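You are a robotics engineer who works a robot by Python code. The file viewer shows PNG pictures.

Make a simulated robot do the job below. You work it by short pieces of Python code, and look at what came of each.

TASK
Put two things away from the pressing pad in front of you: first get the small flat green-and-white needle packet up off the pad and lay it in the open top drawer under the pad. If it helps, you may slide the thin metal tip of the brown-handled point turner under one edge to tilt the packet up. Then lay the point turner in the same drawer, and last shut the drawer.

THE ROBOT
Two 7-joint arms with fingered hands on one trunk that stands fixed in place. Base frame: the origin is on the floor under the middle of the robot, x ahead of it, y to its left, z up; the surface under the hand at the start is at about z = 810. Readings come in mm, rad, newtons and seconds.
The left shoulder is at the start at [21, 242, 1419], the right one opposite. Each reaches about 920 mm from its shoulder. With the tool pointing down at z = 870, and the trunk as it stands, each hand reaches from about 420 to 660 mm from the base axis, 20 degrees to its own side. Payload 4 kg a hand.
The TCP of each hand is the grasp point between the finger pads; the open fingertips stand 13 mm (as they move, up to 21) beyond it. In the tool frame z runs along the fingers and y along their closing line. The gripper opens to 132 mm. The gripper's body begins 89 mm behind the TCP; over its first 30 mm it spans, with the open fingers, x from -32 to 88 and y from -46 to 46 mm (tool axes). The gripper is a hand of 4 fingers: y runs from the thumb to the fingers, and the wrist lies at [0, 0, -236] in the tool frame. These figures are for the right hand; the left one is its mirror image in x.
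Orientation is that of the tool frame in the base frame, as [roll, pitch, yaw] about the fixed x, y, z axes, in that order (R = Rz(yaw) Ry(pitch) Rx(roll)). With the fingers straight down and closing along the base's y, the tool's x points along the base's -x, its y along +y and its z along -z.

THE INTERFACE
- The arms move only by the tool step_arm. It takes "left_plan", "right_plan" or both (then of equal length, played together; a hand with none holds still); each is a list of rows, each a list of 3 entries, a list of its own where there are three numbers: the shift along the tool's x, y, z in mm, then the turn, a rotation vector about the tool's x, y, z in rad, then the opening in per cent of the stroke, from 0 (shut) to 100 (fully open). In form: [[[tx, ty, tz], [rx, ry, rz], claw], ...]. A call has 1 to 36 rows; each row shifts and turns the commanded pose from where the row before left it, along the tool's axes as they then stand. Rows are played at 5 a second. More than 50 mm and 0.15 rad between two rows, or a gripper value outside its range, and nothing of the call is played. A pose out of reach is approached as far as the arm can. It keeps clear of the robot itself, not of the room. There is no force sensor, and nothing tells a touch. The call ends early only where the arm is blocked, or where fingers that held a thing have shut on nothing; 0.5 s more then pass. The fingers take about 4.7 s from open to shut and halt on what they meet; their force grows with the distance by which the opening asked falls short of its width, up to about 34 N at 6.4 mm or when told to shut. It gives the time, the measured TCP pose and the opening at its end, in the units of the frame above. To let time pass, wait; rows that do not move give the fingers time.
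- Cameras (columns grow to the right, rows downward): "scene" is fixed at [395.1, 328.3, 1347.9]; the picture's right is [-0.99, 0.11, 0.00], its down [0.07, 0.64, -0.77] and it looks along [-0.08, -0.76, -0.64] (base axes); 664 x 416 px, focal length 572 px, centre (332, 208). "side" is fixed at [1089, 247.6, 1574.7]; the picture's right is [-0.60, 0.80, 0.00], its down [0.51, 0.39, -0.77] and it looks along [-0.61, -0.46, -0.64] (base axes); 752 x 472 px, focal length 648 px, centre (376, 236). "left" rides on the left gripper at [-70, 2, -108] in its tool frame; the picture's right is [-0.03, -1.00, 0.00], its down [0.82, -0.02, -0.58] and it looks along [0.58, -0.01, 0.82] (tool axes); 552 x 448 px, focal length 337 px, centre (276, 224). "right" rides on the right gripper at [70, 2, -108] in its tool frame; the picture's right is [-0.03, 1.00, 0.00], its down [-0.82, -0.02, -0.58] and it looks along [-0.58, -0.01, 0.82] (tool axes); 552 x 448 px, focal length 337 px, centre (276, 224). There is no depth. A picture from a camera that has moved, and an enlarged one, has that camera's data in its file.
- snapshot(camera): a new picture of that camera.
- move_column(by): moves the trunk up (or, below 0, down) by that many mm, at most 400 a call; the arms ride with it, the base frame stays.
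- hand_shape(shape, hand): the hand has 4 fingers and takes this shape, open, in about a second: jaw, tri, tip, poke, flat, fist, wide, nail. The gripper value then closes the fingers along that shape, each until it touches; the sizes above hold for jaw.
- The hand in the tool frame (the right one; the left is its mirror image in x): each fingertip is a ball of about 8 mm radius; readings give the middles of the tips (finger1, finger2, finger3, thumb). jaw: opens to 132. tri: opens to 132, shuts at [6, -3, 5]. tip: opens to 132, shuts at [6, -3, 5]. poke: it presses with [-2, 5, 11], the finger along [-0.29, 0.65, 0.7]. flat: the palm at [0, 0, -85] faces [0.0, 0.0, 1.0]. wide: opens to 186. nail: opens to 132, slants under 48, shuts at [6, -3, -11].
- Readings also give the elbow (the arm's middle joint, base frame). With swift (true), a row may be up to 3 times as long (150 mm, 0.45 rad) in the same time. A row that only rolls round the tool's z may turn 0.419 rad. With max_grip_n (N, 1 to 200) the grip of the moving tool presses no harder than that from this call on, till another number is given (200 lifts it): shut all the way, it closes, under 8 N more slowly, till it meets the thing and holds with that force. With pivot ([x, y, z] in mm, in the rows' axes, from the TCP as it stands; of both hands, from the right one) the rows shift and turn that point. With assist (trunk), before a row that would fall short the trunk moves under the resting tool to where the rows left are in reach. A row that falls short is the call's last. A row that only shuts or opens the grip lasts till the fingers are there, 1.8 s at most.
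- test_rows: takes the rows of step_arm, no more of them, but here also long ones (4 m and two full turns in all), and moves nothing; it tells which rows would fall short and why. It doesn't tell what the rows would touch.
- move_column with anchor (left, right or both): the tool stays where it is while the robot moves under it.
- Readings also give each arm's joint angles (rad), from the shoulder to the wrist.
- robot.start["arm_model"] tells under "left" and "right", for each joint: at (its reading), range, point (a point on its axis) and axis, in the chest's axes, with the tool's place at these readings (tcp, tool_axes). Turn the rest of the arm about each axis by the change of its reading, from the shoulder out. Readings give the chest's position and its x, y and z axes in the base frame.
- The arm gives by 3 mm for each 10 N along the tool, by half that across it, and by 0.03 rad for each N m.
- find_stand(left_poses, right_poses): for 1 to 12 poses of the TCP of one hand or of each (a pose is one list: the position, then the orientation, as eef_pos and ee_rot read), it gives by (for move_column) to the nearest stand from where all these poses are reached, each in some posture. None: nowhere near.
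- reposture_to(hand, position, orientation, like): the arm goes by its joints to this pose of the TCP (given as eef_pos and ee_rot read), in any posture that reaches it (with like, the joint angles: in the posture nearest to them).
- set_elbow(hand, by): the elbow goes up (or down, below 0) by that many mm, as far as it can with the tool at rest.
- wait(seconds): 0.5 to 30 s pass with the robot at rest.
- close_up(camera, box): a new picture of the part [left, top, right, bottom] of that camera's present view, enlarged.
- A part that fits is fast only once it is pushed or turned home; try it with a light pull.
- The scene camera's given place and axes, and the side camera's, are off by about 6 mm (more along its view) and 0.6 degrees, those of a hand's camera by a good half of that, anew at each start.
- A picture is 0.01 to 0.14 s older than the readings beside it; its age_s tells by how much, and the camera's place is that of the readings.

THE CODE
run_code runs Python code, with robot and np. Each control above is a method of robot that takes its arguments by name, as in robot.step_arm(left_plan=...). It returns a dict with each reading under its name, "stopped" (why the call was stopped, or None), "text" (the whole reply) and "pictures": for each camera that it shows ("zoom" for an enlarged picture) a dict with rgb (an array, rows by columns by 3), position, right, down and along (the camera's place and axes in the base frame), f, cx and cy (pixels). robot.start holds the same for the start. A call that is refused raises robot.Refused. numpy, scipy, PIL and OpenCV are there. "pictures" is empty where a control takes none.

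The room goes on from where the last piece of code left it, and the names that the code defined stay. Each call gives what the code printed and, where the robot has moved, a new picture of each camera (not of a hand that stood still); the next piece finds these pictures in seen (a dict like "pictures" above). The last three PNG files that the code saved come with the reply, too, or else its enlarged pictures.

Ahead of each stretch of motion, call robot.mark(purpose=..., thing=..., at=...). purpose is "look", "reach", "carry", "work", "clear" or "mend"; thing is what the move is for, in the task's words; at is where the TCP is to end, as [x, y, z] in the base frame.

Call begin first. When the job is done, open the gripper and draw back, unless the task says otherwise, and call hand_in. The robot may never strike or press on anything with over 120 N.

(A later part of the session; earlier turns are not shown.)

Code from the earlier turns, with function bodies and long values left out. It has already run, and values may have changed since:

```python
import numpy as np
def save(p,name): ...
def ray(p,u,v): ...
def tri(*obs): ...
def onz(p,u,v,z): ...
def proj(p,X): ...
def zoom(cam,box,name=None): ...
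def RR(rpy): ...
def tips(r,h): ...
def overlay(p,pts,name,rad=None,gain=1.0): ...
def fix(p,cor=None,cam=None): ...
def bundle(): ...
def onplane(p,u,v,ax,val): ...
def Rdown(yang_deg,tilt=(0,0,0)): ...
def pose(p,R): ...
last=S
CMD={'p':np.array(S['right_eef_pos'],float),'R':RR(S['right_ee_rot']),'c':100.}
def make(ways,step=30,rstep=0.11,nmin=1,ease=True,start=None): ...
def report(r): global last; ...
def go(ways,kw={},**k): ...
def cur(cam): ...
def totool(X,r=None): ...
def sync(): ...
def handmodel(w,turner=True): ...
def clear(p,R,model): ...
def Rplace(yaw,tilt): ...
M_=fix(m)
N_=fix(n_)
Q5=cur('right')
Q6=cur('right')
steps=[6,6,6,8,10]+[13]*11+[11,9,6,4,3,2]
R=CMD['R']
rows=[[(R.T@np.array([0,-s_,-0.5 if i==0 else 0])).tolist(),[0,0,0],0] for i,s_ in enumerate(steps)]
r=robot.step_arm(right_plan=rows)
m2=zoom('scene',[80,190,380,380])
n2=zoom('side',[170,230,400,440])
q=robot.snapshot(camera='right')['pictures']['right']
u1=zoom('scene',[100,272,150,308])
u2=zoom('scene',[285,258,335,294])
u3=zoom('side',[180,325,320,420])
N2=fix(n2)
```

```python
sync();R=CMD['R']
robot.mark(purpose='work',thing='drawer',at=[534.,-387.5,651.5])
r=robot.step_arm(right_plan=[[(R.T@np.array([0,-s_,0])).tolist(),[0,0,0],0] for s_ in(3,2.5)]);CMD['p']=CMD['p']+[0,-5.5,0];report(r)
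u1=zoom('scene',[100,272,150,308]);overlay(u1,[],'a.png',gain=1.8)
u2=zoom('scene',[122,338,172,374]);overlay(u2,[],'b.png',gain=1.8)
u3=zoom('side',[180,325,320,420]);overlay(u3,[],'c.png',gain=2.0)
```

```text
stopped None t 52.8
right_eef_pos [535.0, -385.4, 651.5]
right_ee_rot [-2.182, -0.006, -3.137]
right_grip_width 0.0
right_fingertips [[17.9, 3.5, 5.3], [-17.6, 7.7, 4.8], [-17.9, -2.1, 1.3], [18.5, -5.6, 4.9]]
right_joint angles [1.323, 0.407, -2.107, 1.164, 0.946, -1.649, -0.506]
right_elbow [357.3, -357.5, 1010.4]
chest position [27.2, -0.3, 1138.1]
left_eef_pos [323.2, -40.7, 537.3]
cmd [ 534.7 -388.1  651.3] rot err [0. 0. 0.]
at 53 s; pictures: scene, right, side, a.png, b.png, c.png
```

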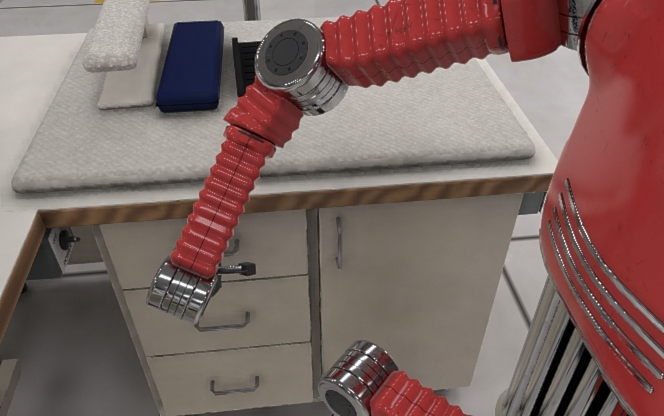

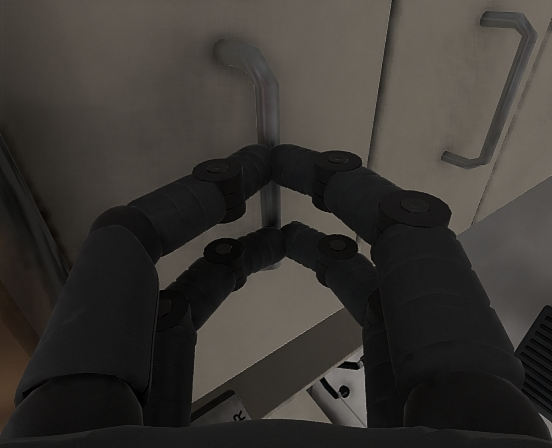

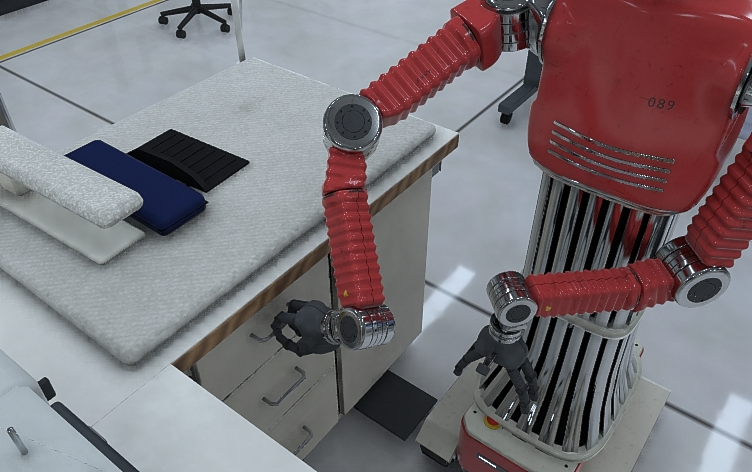

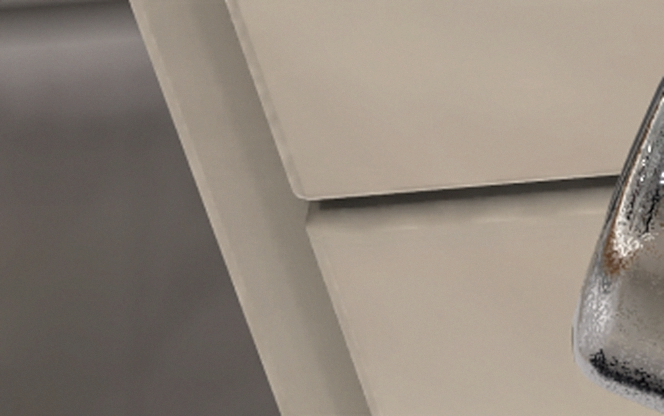

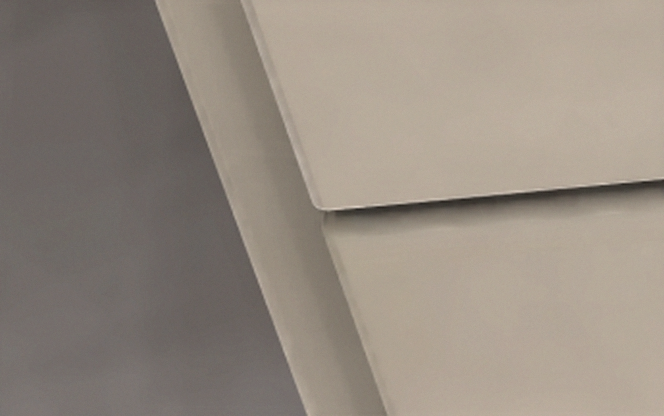

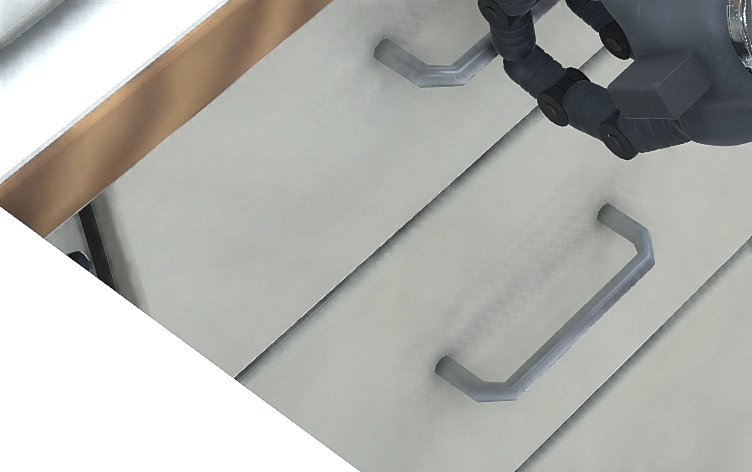

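```python
sync()
robot.mark(purpose='clear',thing='drawer',at=[530.,-275.,700.])
r=go([([534,-355,662],Rplace(0,55),0),([530,-275,700],Rplace(0,48),100)],step=16)
u1=zoom('scene',[100,272,150,308]);overlay(u1,[],'a.png',gain=1.8)
u2=zoom('scene',[30,190,380,410]);overlay(u2,[],'b.png',gain=1.6)
u3=zoom('side',[180,325,320,420]);overlay(u3,[],'c.png',gain=2.0)
```

```text
10 rows
stopped None t 55.3
right_eef_pos [527.8, -278.3, 697.9]
right_ee_rot [-2.302, 0.0, -3.136]
right_grip_width 40.3
right_fingertips [[18.6, 28.0, 4.8], [-17.6, 27.9, 4.9], [-18.1, -28.7, 5.0], [18.9, -28.7, 5.1]]
right_joint angles [1.401, 0.335, -1.998, 1.323, 1.056, -1.782, -0.421]
right_elbow [374.4, -332.1, 1031.4]
chest position [26.6, -0.5, 1136.4]
left_eef_pos [323.4, -40.8, 537.1]
cmd [ 530. -275.  700.] rot err [ 0.002 -0.004 -0.004]
at 57 s; pictures: scene, right, side, a.png, b.png, c.png
```

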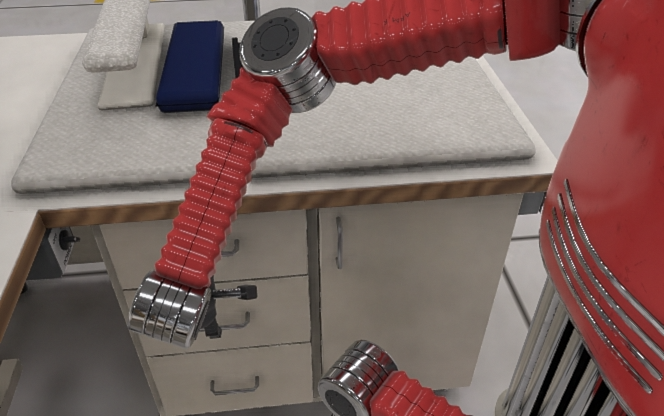

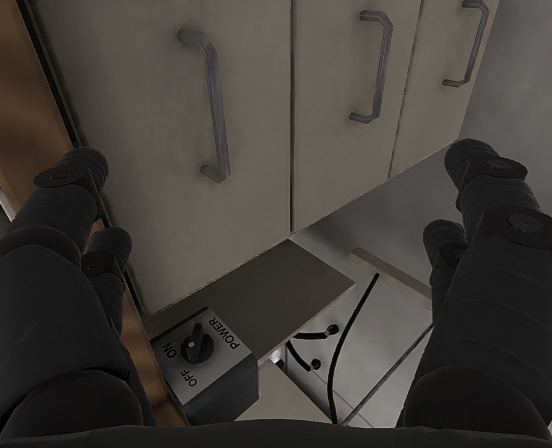

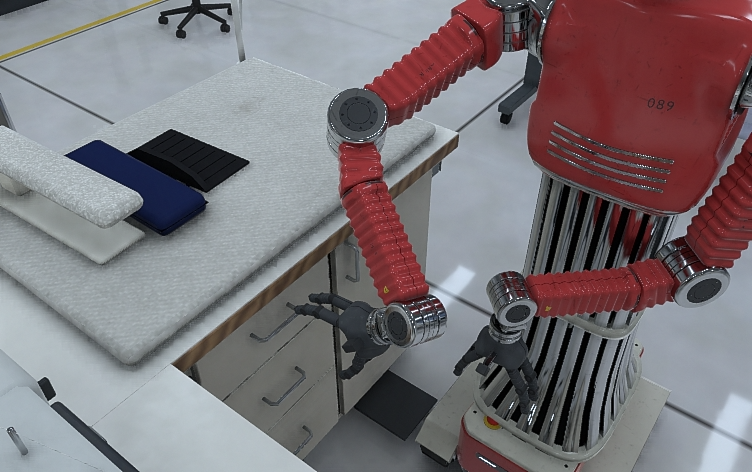

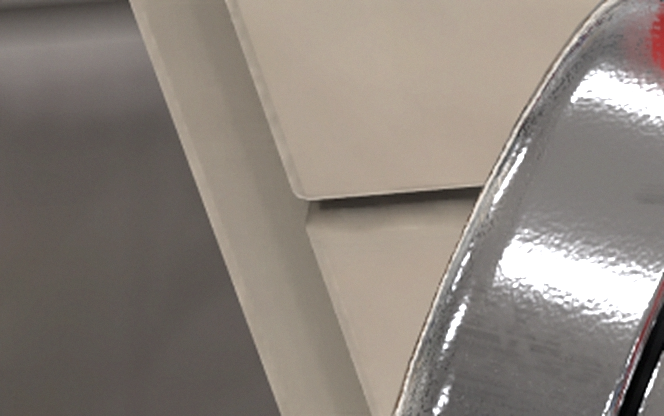

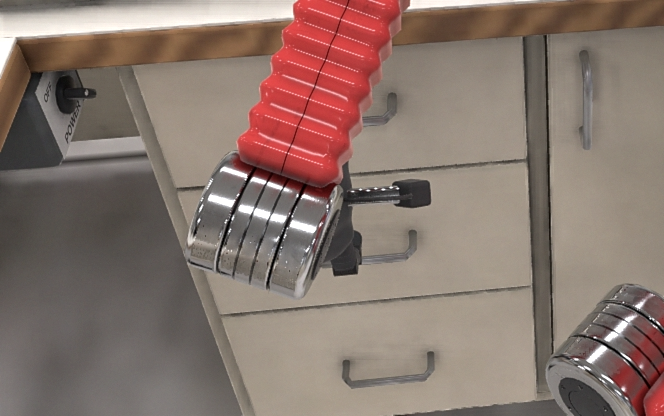

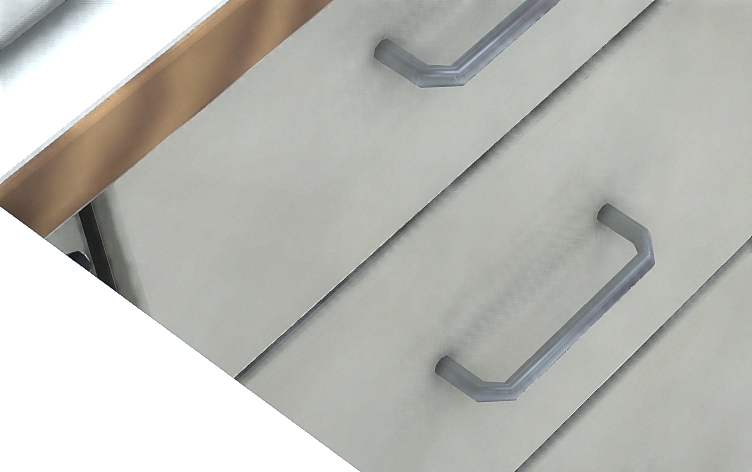

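Request:
hand_in()

```text
Handed in.
```

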